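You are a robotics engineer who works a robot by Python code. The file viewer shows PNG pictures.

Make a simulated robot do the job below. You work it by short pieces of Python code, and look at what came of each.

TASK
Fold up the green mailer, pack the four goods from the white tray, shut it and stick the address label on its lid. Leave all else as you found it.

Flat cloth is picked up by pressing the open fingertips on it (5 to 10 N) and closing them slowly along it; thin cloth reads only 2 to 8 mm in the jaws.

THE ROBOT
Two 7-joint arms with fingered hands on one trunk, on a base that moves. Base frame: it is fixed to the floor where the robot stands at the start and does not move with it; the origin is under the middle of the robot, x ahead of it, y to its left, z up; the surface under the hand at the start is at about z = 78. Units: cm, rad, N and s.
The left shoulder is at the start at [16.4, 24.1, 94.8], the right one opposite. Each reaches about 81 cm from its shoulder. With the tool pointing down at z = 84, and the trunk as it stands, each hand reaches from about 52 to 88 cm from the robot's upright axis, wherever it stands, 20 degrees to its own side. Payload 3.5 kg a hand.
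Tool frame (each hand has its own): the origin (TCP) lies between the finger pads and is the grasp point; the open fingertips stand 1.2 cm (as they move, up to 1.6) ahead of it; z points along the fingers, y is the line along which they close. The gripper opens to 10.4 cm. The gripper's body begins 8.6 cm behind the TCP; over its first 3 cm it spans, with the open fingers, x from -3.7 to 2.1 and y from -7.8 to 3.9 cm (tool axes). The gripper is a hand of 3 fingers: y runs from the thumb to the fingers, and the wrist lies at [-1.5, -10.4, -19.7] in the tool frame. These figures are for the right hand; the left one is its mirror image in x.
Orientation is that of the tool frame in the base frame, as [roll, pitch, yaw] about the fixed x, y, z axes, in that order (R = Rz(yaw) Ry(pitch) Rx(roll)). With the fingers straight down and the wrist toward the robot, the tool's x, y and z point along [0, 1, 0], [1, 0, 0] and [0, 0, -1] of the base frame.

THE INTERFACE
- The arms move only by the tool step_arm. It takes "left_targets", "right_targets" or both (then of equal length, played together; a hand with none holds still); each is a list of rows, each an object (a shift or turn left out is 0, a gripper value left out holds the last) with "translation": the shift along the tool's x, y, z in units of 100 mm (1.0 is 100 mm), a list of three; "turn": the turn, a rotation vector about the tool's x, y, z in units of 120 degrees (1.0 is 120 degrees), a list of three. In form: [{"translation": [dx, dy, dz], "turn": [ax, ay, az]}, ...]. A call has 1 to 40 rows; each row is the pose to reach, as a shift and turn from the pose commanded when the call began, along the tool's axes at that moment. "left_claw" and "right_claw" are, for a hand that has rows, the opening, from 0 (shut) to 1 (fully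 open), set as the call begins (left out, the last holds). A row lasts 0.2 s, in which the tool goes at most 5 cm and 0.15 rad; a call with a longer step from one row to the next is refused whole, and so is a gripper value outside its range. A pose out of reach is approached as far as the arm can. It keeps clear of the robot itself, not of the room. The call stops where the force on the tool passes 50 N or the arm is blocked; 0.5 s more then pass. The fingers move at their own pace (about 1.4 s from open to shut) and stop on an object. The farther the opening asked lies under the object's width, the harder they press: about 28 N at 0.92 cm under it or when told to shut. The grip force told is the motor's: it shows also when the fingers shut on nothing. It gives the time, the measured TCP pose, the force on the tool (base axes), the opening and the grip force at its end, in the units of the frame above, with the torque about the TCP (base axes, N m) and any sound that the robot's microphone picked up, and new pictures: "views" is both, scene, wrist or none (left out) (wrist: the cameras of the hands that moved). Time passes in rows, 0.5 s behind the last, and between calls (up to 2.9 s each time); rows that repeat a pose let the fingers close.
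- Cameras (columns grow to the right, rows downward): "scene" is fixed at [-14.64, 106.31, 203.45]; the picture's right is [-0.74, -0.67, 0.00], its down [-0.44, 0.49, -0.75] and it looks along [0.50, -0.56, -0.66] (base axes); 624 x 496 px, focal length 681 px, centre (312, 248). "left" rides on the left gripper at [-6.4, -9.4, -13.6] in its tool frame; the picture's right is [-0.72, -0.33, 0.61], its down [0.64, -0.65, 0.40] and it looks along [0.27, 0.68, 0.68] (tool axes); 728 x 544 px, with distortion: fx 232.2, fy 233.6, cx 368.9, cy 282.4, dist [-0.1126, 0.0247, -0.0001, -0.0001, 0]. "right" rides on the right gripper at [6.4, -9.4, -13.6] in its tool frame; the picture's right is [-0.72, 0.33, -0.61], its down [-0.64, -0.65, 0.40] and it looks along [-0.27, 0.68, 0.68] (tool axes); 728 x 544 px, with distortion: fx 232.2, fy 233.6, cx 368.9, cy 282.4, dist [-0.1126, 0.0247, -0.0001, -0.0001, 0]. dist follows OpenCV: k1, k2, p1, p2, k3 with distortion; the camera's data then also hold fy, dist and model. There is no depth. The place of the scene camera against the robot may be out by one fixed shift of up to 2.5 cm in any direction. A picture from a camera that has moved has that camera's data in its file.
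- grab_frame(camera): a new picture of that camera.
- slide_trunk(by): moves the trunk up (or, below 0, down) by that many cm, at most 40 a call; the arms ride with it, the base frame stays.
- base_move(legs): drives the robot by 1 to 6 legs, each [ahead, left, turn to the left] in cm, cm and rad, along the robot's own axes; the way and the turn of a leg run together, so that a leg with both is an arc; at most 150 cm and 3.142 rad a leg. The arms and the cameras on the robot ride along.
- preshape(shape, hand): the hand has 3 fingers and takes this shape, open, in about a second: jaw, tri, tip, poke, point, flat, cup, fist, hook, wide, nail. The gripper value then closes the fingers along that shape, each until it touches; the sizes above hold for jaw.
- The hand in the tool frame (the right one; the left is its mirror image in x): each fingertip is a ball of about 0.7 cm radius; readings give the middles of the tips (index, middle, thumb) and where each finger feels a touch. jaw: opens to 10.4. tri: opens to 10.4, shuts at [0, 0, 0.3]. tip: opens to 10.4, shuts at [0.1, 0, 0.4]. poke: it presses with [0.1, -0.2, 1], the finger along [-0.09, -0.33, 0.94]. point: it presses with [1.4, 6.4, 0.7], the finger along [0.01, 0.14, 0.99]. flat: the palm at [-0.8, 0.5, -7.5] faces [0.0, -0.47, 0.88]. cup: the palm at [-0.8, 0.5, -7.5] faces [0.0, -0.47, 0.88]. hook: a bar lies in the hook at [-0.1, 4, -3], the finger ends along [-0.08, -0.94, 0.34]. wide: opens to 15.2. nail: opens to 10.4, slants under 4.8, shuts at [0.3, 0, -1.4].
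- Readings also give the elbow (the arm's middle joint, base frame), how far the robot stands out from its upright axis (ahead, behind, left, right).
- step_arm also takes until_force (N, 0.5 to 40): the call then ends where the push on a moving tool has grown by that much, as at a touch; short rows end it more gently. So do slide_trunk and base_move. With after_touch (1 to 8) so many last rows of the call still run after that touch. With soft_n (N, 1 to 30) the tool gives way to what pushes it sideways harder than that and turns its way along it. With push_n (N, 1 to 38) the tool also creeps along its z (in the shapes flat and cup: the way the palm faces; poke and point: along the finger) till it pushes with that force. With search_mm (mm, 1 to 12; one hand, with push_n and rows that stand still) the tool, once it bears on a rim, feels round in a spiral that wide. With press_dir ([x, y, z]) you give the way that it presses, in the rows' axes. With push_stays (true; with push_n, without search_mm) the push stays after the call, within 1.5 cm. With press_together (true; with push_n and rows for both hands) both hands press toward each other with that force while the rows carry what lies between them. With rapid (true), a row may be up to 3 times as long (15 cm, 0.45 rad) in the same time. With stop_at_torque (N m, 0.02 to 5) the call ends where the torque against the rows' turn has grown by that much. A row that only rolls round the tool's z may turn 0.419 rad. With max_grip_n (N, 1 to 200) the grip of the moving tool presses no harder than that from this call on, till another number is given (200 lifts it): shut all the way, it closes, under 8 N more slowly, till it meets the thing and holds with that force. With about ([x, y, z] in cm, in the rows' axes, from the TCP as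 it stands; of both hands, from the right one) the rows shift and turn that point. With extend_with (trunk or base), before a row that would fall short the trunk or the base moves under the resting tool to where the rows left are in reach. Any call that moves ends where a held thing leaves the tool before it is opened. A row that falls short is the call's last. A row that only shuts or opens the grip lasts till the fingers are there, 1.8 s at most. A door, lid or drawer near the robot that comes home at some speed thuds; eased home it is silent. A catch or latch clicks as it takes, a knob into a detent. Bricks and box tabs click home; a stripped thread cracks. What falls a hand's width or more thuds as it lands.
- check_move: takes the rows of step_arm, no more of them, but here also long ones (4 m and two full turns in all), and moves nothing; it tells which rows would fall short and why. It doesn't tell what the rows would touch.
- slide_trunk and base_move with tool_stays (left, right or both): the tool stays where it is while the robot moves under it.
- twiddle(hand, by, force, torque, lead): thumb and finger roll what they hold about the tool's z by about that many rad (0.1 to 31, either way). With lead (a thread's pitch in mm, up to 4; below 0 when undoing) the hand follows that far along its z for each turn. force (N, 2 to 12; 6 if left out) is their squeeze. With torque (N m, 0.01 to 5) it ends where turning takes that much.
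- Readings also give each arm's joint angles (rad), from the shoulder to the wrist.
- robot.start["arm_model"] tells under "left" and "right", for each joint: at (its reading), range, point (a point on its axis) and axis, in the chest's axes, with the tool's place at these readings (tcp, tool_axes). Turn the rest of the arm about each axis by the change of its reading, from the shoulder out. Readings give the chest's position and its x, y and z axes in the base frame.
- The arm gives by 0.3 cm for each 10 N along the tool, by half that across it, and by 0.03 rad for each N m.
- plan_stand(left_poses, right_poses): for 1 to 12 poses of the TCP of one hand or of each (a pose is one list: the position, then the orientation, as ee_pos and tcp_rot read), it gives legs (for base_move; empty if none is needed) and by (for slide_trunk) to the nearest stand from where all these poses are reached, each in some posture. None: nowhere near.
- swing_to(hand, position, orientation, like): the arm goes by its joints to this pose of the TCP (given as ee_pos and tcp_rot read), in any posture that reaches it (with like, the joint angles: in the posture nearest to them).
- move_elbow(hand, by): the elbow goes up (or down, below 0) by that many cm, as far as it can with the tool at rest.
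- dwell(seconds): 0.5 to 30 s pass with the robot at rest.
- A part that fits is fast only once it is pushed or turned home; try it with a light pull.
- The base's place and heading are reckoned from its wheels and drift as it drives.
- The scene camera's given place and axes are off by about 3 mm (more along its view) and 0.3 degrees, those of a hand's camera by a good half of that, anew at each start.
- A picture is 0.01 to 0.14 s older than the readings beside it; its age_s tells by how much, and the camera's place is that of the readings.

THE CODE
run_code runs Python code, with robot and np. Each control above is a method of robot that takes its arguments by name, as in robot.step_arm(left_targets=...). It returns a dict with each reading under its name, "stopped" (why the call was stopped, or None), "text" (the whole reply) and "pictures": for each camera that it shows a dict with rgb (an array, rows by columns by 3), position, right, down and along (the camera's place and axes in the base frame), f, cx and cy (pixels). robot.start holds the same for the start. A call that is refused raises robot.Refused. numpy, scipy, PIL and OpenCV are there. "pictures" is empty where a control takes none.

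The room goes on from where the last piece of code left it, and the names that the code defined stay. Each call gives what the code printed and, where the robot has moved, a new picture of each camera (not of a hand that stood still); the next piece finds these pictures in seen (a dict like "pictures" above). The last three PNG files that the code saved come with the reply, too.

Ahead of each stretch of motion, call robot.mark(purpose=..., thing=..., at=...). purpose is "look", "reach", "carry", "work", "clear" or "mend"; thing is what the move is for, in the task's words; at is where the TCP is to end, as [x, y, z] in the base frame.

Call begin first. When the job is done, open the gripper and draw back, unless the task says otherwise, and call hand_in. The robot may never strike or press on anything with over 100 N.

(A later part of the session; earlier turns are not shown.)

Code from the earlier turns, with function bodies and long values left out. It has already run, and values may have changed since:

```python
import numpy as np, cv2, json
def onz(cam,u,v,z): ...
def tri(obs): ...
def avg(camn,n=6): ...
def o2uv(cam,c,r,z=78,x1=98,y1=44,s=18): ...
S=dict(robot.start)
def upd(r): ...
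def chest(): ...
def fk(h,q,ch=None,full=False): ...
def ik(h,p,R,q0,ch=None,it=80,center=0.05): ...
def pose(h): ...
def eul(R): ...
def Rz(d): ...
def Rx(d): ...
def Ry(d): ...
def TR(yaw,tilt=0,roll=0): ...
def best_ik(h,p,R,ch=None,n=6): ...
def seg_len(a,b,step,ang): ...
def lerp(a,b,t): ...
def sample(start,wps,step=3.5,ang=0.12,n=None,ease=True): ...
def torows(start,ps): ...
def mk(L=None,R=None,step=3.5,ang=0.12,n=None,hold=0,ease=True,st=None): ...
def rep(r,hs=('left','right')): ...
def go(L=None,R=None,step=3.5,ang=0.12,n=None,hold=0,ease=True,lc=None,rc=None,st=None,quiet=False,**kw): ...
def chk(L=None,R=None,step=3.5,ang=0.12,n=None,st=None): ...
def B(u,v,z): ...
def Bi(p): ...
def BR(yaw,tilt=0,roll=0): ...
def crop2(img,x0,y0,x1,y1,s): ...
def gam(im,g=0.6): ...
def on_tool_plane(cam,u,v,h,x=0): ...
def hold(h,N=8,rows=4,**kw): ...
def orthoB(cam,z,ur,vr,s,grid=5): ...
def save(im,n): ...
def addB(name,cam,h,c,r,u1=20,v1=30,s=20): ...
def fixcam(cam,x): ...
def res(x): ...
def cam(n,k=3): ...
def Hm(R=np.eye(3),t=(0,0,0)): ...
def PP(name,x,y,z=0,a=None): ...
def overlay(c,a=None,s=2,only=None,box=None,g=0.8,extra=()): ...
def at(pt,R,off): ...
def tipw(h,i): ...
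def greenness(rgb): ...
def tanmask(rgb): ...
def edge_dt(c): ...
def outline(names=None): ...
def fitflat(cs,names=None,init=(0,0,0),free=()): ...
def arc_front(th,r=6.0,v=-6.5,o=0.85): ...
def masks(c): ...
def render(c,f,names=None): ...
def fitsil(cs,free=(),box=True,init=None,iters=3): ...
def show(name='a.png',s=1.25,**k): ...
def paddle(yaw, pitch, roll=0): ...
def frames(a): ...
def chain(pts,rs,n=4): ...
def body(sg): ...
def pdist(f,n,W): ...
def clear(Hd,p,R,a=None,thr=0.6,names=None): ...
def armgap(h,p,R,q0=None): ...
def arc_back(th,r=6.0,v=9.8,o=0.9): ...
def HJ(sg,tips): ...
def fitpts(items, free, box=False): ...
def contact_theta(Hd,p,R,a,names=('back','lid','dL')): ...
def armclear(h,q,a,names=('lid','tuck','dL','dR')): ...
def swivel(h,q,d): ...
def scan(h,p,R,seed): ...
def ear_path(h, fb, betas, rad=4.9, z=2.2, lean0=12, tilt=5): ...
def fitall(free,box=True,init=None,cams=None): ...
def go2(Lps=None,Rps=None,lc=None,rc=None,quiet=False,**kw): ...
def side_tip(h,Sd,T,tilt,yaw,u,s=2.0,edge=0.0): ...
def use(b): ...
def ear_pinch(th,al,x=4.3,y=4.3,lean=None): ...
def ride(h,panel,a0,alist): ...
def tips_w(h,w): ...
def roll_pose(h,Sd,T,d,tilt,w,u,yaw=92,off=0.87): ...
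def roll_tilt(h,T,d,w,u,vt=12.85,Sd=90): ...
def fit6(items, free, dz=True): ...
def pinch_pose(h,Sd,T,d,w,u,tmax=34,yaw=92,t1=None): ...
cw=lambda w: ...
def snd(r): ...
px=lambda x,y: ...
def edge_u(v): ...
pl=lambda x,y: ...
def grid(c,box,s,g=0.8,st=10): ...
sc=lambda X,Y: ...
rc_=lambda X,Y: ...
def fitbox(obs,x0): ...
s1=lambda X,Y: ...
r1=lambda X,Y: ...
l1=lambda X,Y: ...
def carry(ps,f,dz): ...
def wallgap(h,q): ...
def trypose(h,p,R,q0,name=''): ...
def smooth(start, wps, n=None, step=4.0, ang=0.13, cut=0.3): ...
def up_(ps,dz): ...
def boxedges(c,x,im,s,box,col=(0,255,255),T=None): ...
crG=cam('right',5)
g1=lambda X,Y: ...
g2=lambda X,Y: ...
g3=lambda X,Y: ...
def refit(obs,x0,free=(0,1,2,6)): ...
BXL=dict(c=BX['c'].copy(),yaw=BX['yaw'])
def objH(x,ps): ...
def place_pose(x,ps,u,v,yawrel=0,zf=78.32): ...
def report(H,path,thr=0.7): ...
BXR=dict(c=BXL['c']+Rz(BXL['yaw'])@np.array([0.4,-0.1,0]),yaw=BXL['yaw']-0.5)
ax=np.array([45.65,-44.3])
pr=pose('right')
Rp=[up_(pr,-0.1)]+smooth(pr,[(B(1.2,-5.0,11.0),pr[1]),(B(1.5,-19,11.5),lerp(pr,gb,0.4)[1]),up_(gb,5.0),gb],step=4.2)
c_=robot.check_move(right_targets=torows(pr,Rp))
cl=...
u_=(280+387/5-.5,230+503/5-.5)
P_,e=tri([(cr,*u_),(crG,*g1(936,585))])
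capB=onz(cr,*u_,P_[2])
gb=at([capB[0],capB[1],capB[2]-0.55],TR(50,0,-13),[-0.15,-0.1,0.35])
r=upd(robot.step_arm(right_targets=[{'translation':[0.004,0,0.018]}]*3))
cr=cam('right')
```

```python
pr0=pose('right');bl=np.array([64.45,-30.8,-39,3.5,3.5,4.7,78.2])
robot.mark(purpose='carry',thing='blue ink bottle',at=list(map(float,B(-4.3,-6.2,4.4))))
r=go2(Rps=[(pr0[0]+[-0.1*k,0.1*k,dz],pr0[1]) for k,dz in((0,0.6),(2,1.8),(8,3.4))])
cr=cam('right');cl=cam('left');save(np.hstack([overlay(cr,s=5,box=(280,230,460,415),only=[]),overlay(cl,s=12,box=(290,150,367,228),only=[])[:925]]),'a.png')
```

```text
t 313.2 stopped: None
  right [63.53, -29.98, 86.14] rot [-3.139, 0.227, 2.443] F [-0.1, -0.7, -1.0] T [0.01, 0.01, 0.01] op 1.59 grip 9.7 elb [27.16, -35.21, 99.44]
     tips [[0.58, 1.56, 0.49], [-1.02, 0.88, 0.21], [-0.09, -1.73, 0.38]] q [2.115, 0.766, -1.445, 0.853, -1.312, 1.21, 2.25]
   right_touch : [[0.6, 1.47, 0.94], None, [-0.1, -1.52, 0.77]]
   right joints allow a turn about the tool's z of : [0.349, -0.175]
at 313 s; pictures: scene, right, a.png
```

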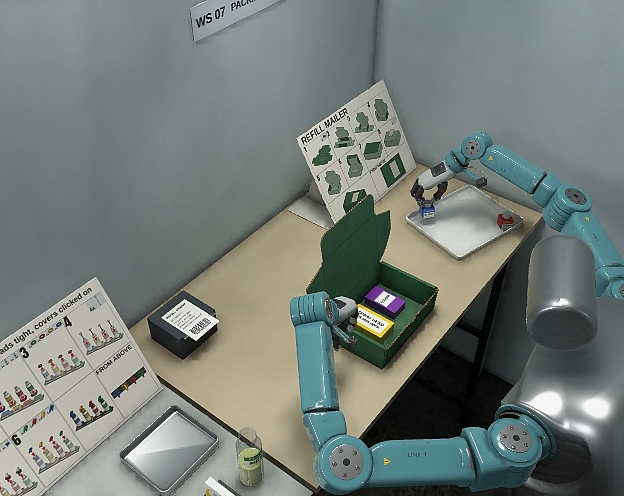

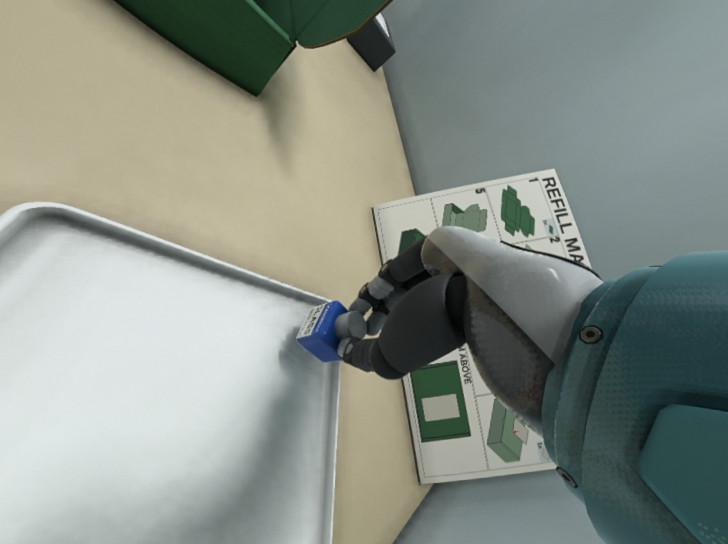

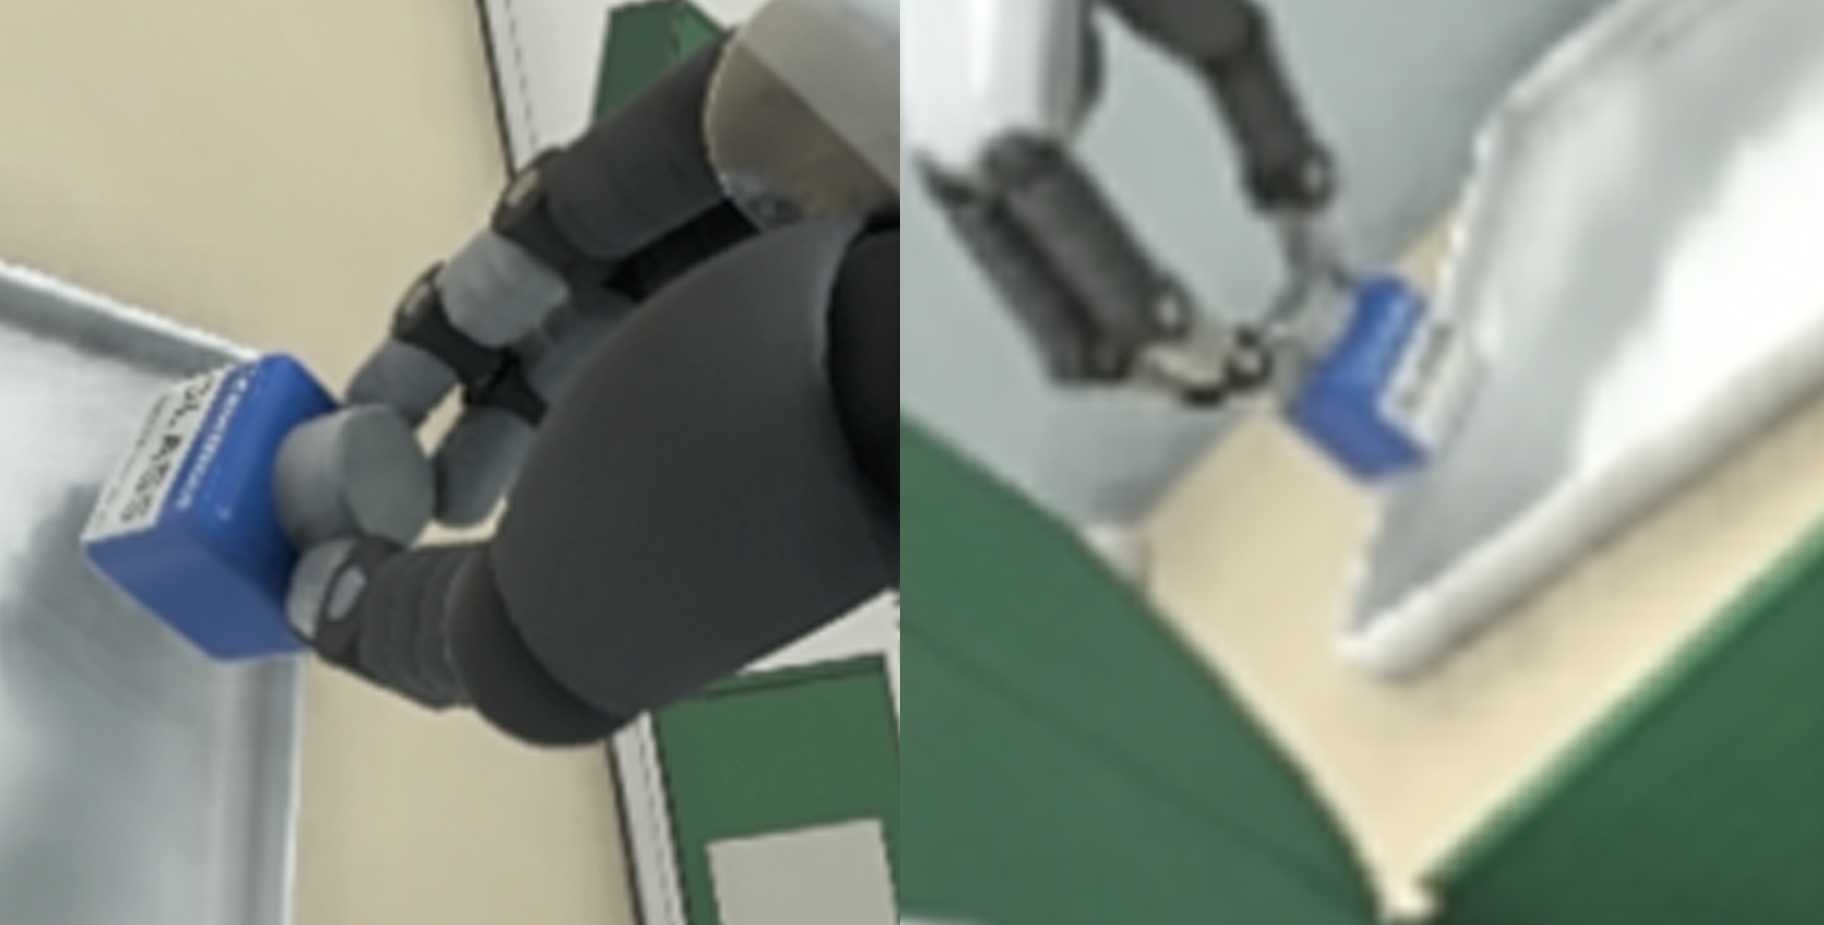

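```python
pr=pose('right');pk=(pr0[0]+[0,0,-0.1],pr0[1]);bl[:2]=np.array([64.42,-30.8])+0.15*pr0[1][:2,1]
pp=place_pose(bl,pk,-4.55,-5.9,zf=78.2)
way=[(pr[0]+[-4,4,4.5],lerp(pr,pp,0.1)[1]),(B(-3.5,-16,14.3),lerp(pr,pp,0.8)[1]),(B(-4.6,-5.9,13.2),pp[1]),pp]
Rp=smooth(pr,way,step=3.4)
H={**HJ(1,S['right_fingertips']),**objH(bl,pk)};report(H,Rp[3:],0.9);print('open:',clear(HJ(1,tips_w('right',4.8)),*pp,thr=1.2))
c_=robot.check_move(right_targets=torows(pr,Rp));print(len(Rp),c_['text'])
if 'every row' in c_['text']:
    r=go2(Rps=Rp)
    cr=cam('right');cl=cam('left');cs=cam('scene')
    save(np.hstack([overlay(cr,s=3,box=(180,160,500,460),only=[]),overlay(cl,s=5,box=(300,150,490,330),only=[])]),'a.png')
```

```text
[-4.5 -5.9  4.5] {'obj/table': 0.2, 'obj/base': -0.1}
open: {'thumb/eFR': 1.1, 'thumb/t1R': 0.7, 'thumb/t2R': 0.7}
16 every row is in reach
right fingertips at the last pose, as now bent (base frame): [[44.8, 3.9, 82.2], [46.3, 3.4, 82.8], [45.7, 0.6, 82.5]]
t 316.9 stopped: None
  right [45.17, 2.37, 82.9] rot [3.14, 0.232, -3.073] F [0.1, -0.8, 4.4] T [0.04, 0.01, -0.01] op 1.59 grip 9.9 elb [29.5, -32.29, 98.82]
     tips [[0.58, 1.56, 0.49], [-1.02, 0.88, 0.21], [-0.09, -1.73, 0.38]] q [2.107, 0.651, -1.513, 1.815, -1.304, 1.009, 2.56]
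   right_touch : [[0.63, 1.55, 0.99], None, [-0.13, -1.58, 0.65]]
   right joints allow a turn about the tool's z of : [0.175, -5.585]
at 317 s; pictures: scene, right, a.png
```

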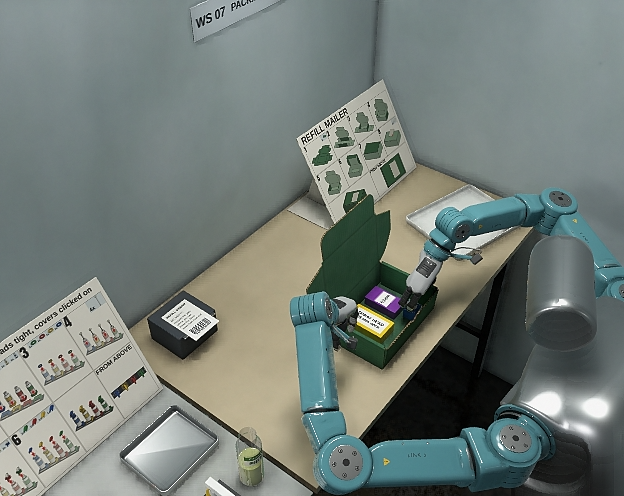

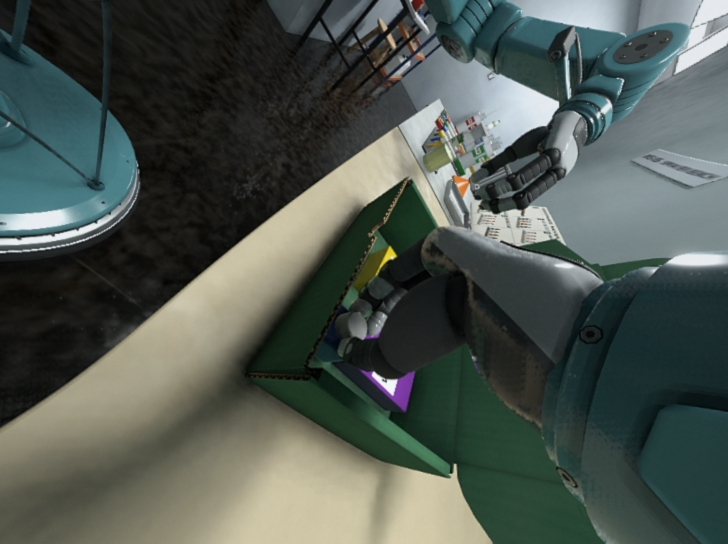

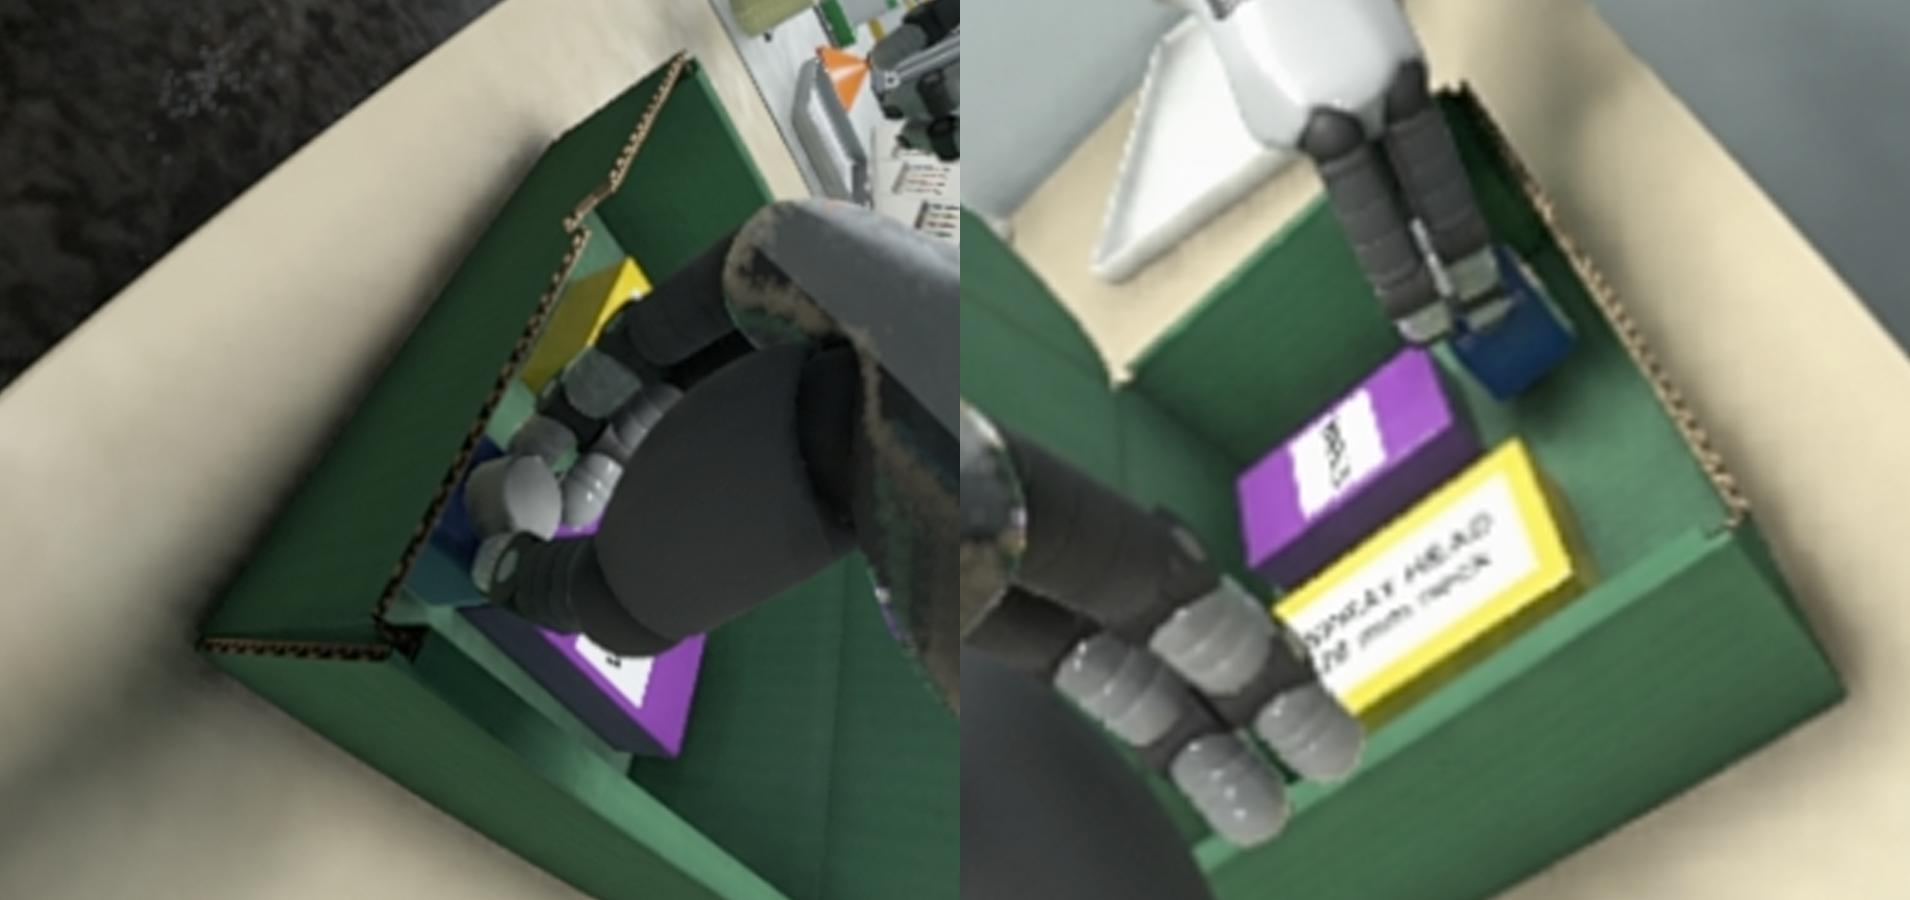

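```python
use(BXL);print('blue bottom corners',[Bi(onz(cl,300+(X-960)/5-.5,150+Y/5-.5,78.3)).round(2) for X,Y in((1508,402),(1578,345))]);use(BXR)
pr=pose('right');gr=at([45.57,-44.28,82.6],TR(40,0,-10),[-0.15,-0.15,0.35])
Rp=[up_(pr,0.25)]+smooth(pr,[(B(-4.7,-5.9,11.3),pr[1]),(B(-5,-19,11.8),lerp(pr,gr,0.35)[1]),up_(gr,4.5),gr],step=4.2)
report(HJ(1,tips_w('right',5.4)),Rp,0.6)
c_=robot.check_move(right_targets=torows(pr,Rp));print(c_['text']);trypose('right',*gr,S['right_joint angles'])
if 'every row' in c_['text']:
    robot.mark(purpose='reach',thing='red ink bottle in the white tray',at=list(map(float,gr[0])))
    r=go2(Rps=Rp,rc=0.38)
    cr=cam('right');cl=cam('left');cs=cam('scene')
    bx=(280,230,460,415);im=overlay(cr,s=5,box=bx,only=[],extra=[np.array([45.57,-44.28,82.97])]).copy()
    save(np.hstack([im,overlay(cl,s=5,box=(300,150,490,335),only=[])]),'a.png')
```

```text
blue bottom corners [array([-3.41, -5.04, -0.05]), array([-6.48, -5.25, -0.05])]
every row is in reach
right fingertips at the last pose, as now bent (base frame): [[46.7, -42.6, 82.3], [47.2, -44.2, 82.7], [44.6, -45.2, 82.5]]
 err 0.0 0.00 marg 0.65 [ 2.    1.48 -1.36  1.48 -1.28  1.21  2.36] el [  9. -46.  96.] wr [ 36. -49. 103.] wall 3.2
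t 320.8 stopped: None
  right [45.75, -44.15, 82.92] rot [-3.138, 0.175, 2.275] F [-0.1, 0.6, 0.2] T [0.0, -0.01, -0.04] op 3.88 grip 0.0 elb [9.87, -46.13, 96.32]
     tips [[0.62, 2.69, 0.35], [-1.12, 2.72, 0.43], [0.04, -2.82, 0.34]] q [2.114, 1.471, -1.478, 1.464, -1.265, 1.211, 2.344]
   right joints allow a turn about the tool's z of : [0.349, -1.396]
at 321 s; pictures: scene, right, a.png
```

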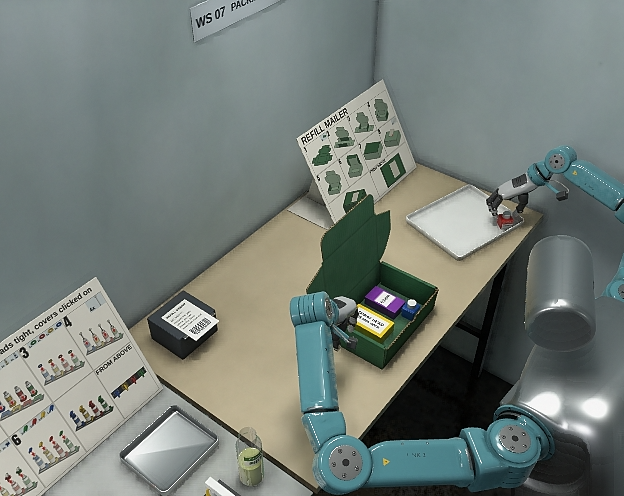

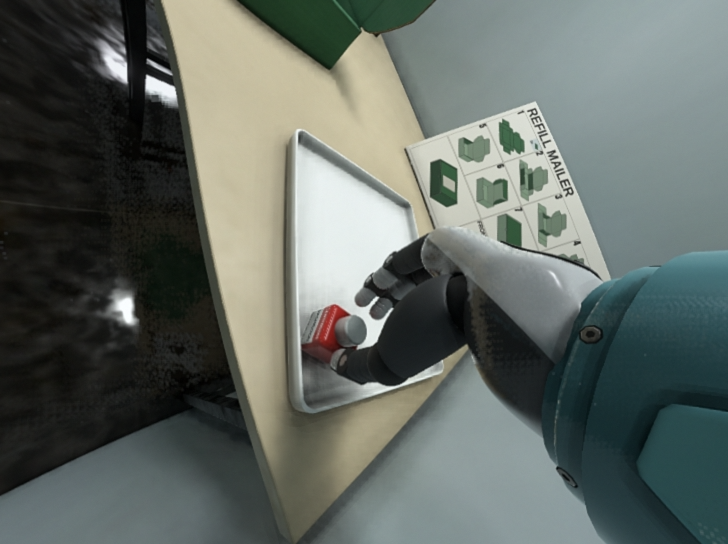

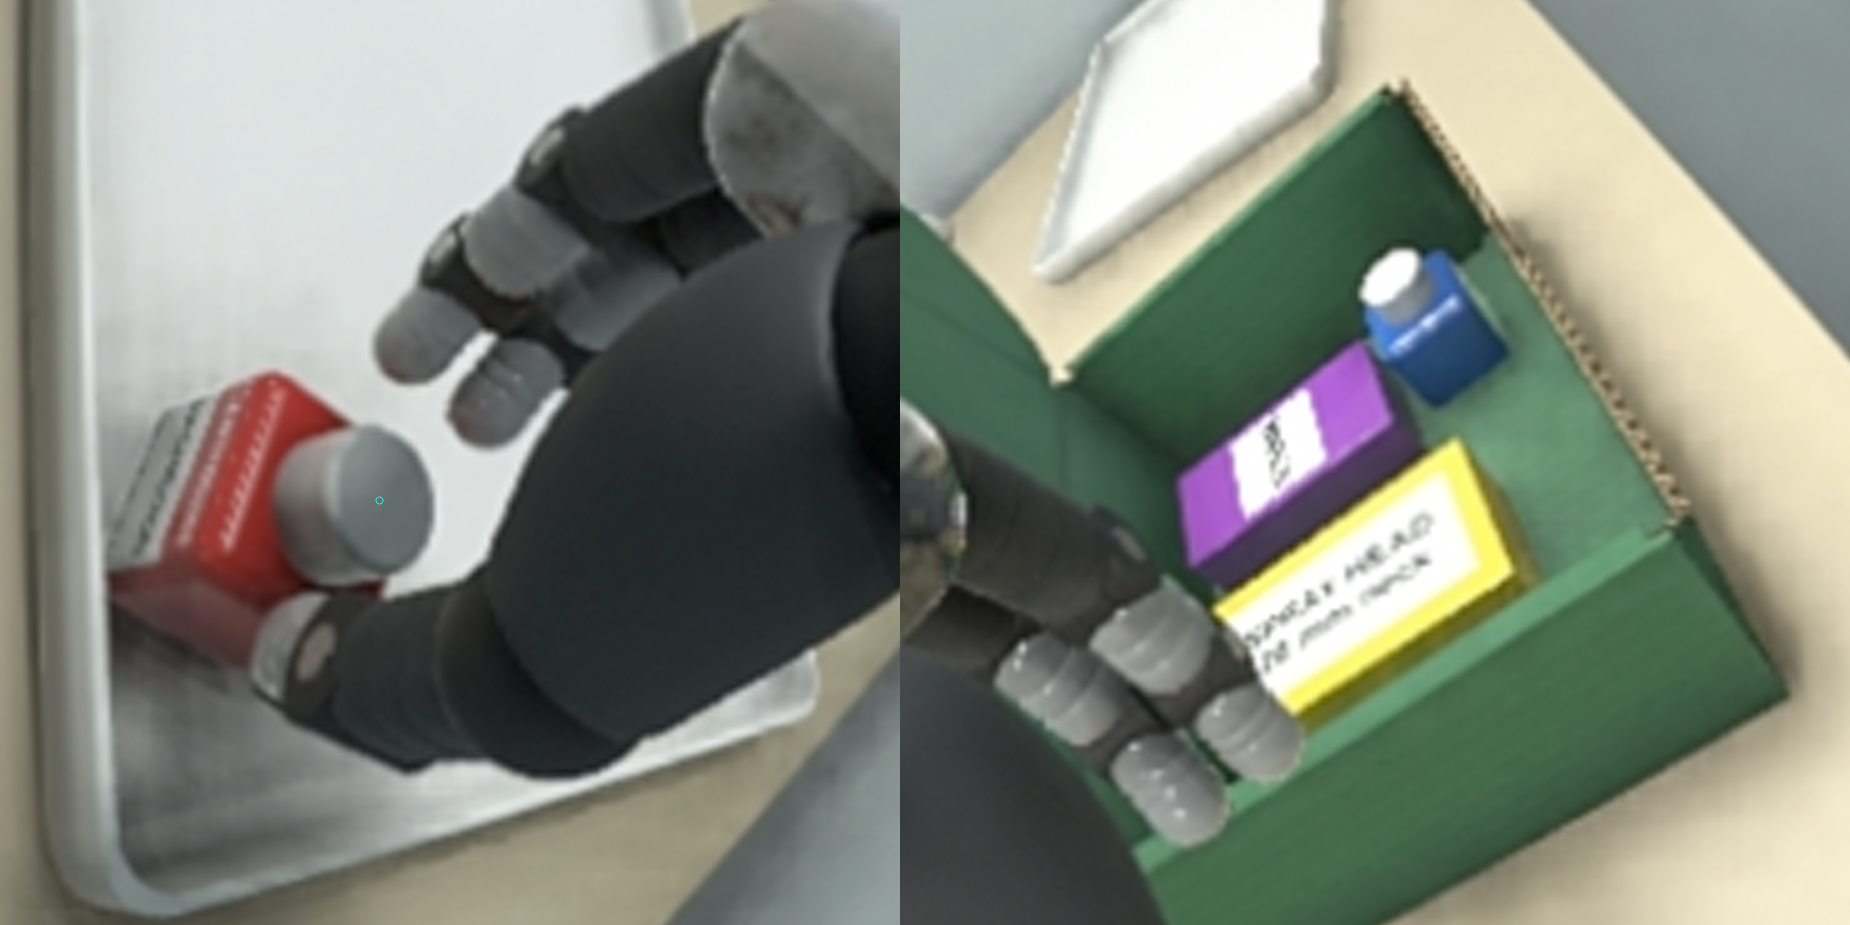

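```python
r=upd(robot.step_arm(right_targets=[{'translation':[0.01,0,0.005]}]*5,right_claw=0.0));rep(r,['right'])
pr0=pose('right')
ok=r['right_grasp_force']>6 and 1.2<r['right_opening']<2.8
if ok:
    robot.mark(purpose='carry',thing='red ink bottle',at=list(map(float,B(-4.25,-1.75,4.5))))
    r=go2(Rps=[(pr0[0]+[0,0.1*k,dz],pr0[1]) for k,dz in((0,0.7),(2,2.0),(10,3.8))])
cr=cam('right');save(overlay(cr,s=5,box=(280,230,460,415),only=[]),'a.png')
```

```text
t 322.4 stopped: None
  right [45.8, -43.86, 82.98] rot [-3.14, 0.173, 2.275] F [-1.3, 0.8, 3.3] T [0.02, -0.03, 0.0] op 1.99 grip 10.2 elb [9.87, -46.13, 96.32]
     tips [[0.64, 1.54, 0.52], [-1.07, 1.67, 0.27], [-0.05, -1.71, 0.22]] q [2.112, 1.473, -1.477, 1.47, -1.265, 1.211, 2.347]
   left_mean force : [0.16, 0.01, 0.04]
   right_mean force : [-0.23, 0.47, 2.53]
   right_touch : [[0.29, 1.69, 1.15], None, [-0.03, -1.3, 0.55]]
   right joints allow a turn about the tool's z of : [0.349, -1.396]
t 323.5 stopped: None
  right [45.94, -42.98, 86.46] rot [-3.138, 0.175, 2.275] F [-0.9, -0.1, -0.3] T [0.03, 0.0, 0.02] op 1.75 grip 9.5 elb [10.57, -45.68, 96.83]
     tips [[0.58, 1.78, 0.48], [-1.14, 1.54, 0.26], [0.06, -1.58, 0.23]] q [2.166, 1.436, -1.419, 1.463, -1.297, 1.307, 2.412]
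   right_touch : [[0.22, 1.67, 1.0], None, [0.07, -1.18, 0.37]]
   right joints allow a turn about the tool's z of : [0.349, -1.222]
at 324 s; pictures: scene, right, a.png
```

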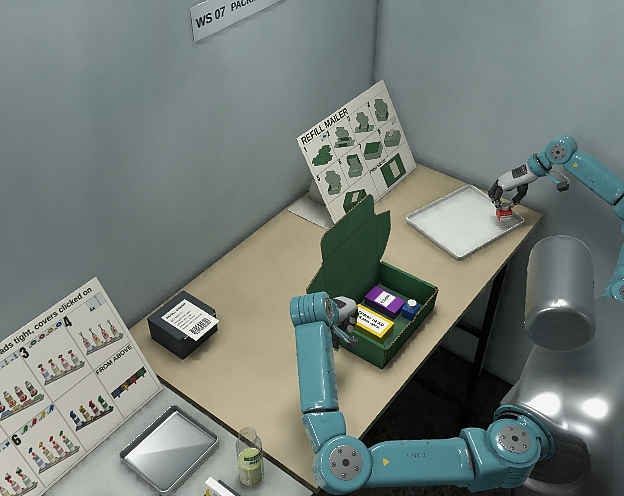

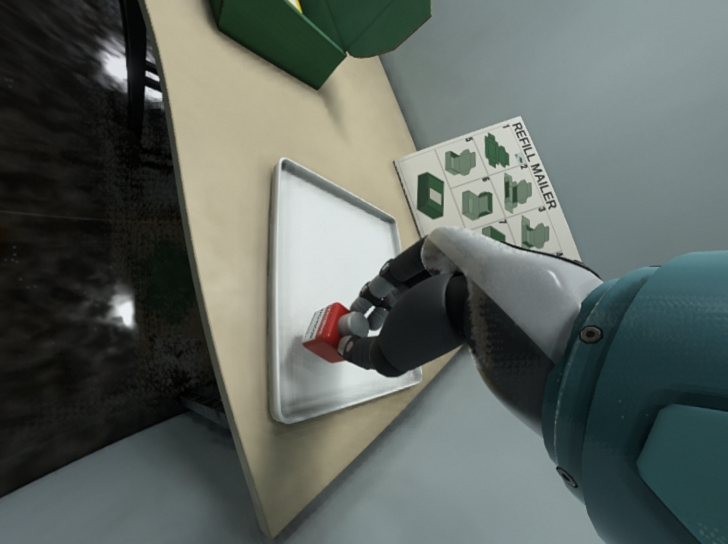

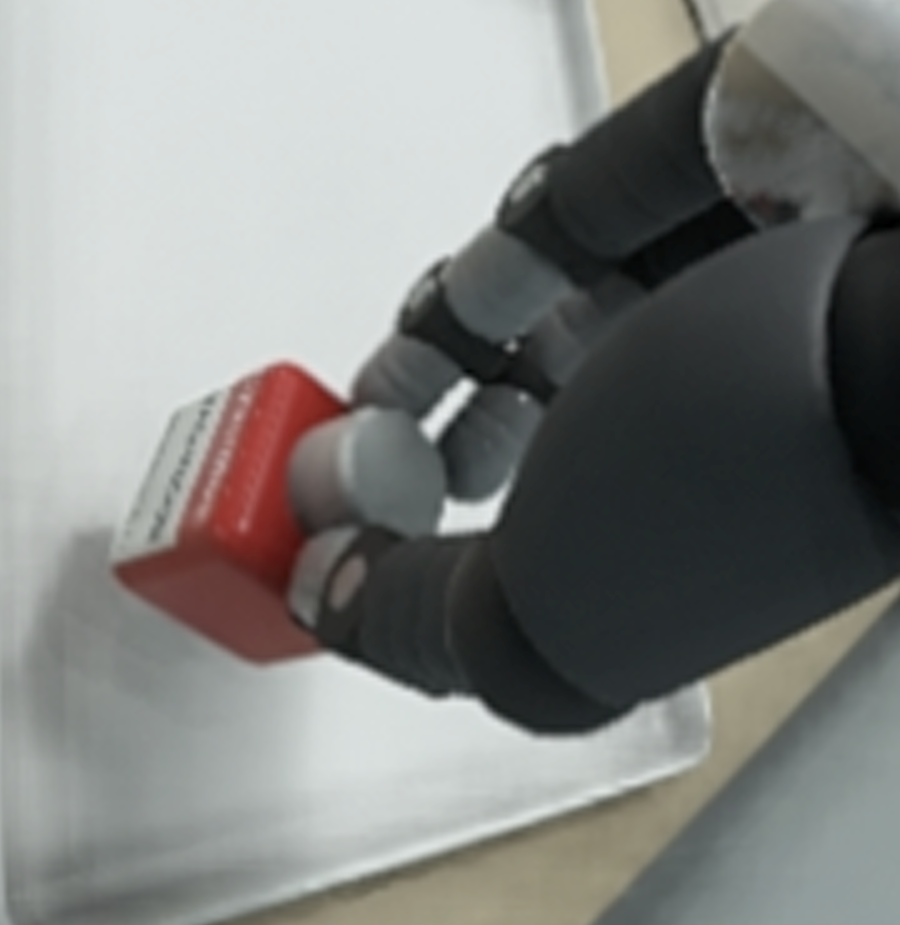

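```python
pr=pose('right');capR=onz(cr,280+392/5-.5,230+478/5-.5,pr[0][2]+0.0);off=pr[1].T@(capR-pr[0]);print('cap in hand',off.round(2))
pk=(pr0[0]+[0,0,-0.08],pr0[1]);rd=np.array([0,0,-40,3.5,3.5,4.7,78.2]);rd[:2]=(pk[0]+pk[1]@off)[:2]
pp=place_pose(rd,pk,-4.3,-1.7,zf=78.27)
way=[(pr[0]+[0,5,4.5],lerp(pr,pp,0.1)[1]),(B(-4.5,-16,14.3),lerp(pr,pp,0.75)[1]),(B(-4.4,-1.7,13.2),pp[1]),pp]
Rp=smooth(pr,way,step=3.6)
H={**HJ(1,S['right_fingertips']),**objH(rd,pk)};report(H,Rp[3:],0.9);print('open:',clear(HJ(1,tips_w('right',4.2)),*pp,thr=1.2))
c_=robot.check_move(right_targets=torows(pr,Rp));print(len(Rp),c_['text'])
if 'every row' in c_['text']:
    r=go2(Rps=Rp)
    cr=cam('right');cl=cam('left');cs=cam('scene')
    save(np.hstack([overlay(cr,s=3,box=(180,160,500,460),only=[]),overlay(cl,s=5,box=(300,150,490,330),only=[])]),'a.png')
```

```text
cap in hand [-0.06  0.12  0.01]
[-4.4 -1.8  4.6] {'obj/table': 0.3, 'obj/base': -0.1}
open: {}
19 every row is in reach
right fingertips at the last pose, as now bent (base frame): [[44.9, 8.4, 82.6], [46.5, 8.1, 83.0], [45.2, 5.1, 82.9]]
t 327.8 stopped: None
  right [45.2, 6.64, 83.1] rot [-3.141, 0.172, 3.054] F [-0.4, -0.6, 2.0] T [0.0, 0.05, 0.03] op 1.65 grip 6.9 elb [31.17, -28.71, 100.05]
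     tips [[0.61, 1.44, 0.38], [-1.14, 1.51, 0.21], [-0.01, -1.78, 0.27]] q [2.145, 0.52, -1.545, 1.775, -1.403, 0.983, 2.854]
   right_touch : [[0.67, 1.22, 0.76], None, [-0.04, -1.36, 0.56]]
   right joints allow a turn about the tool's z of : [0.0, -5.934]
at 328 s; pictures: scene, right, a.png
```

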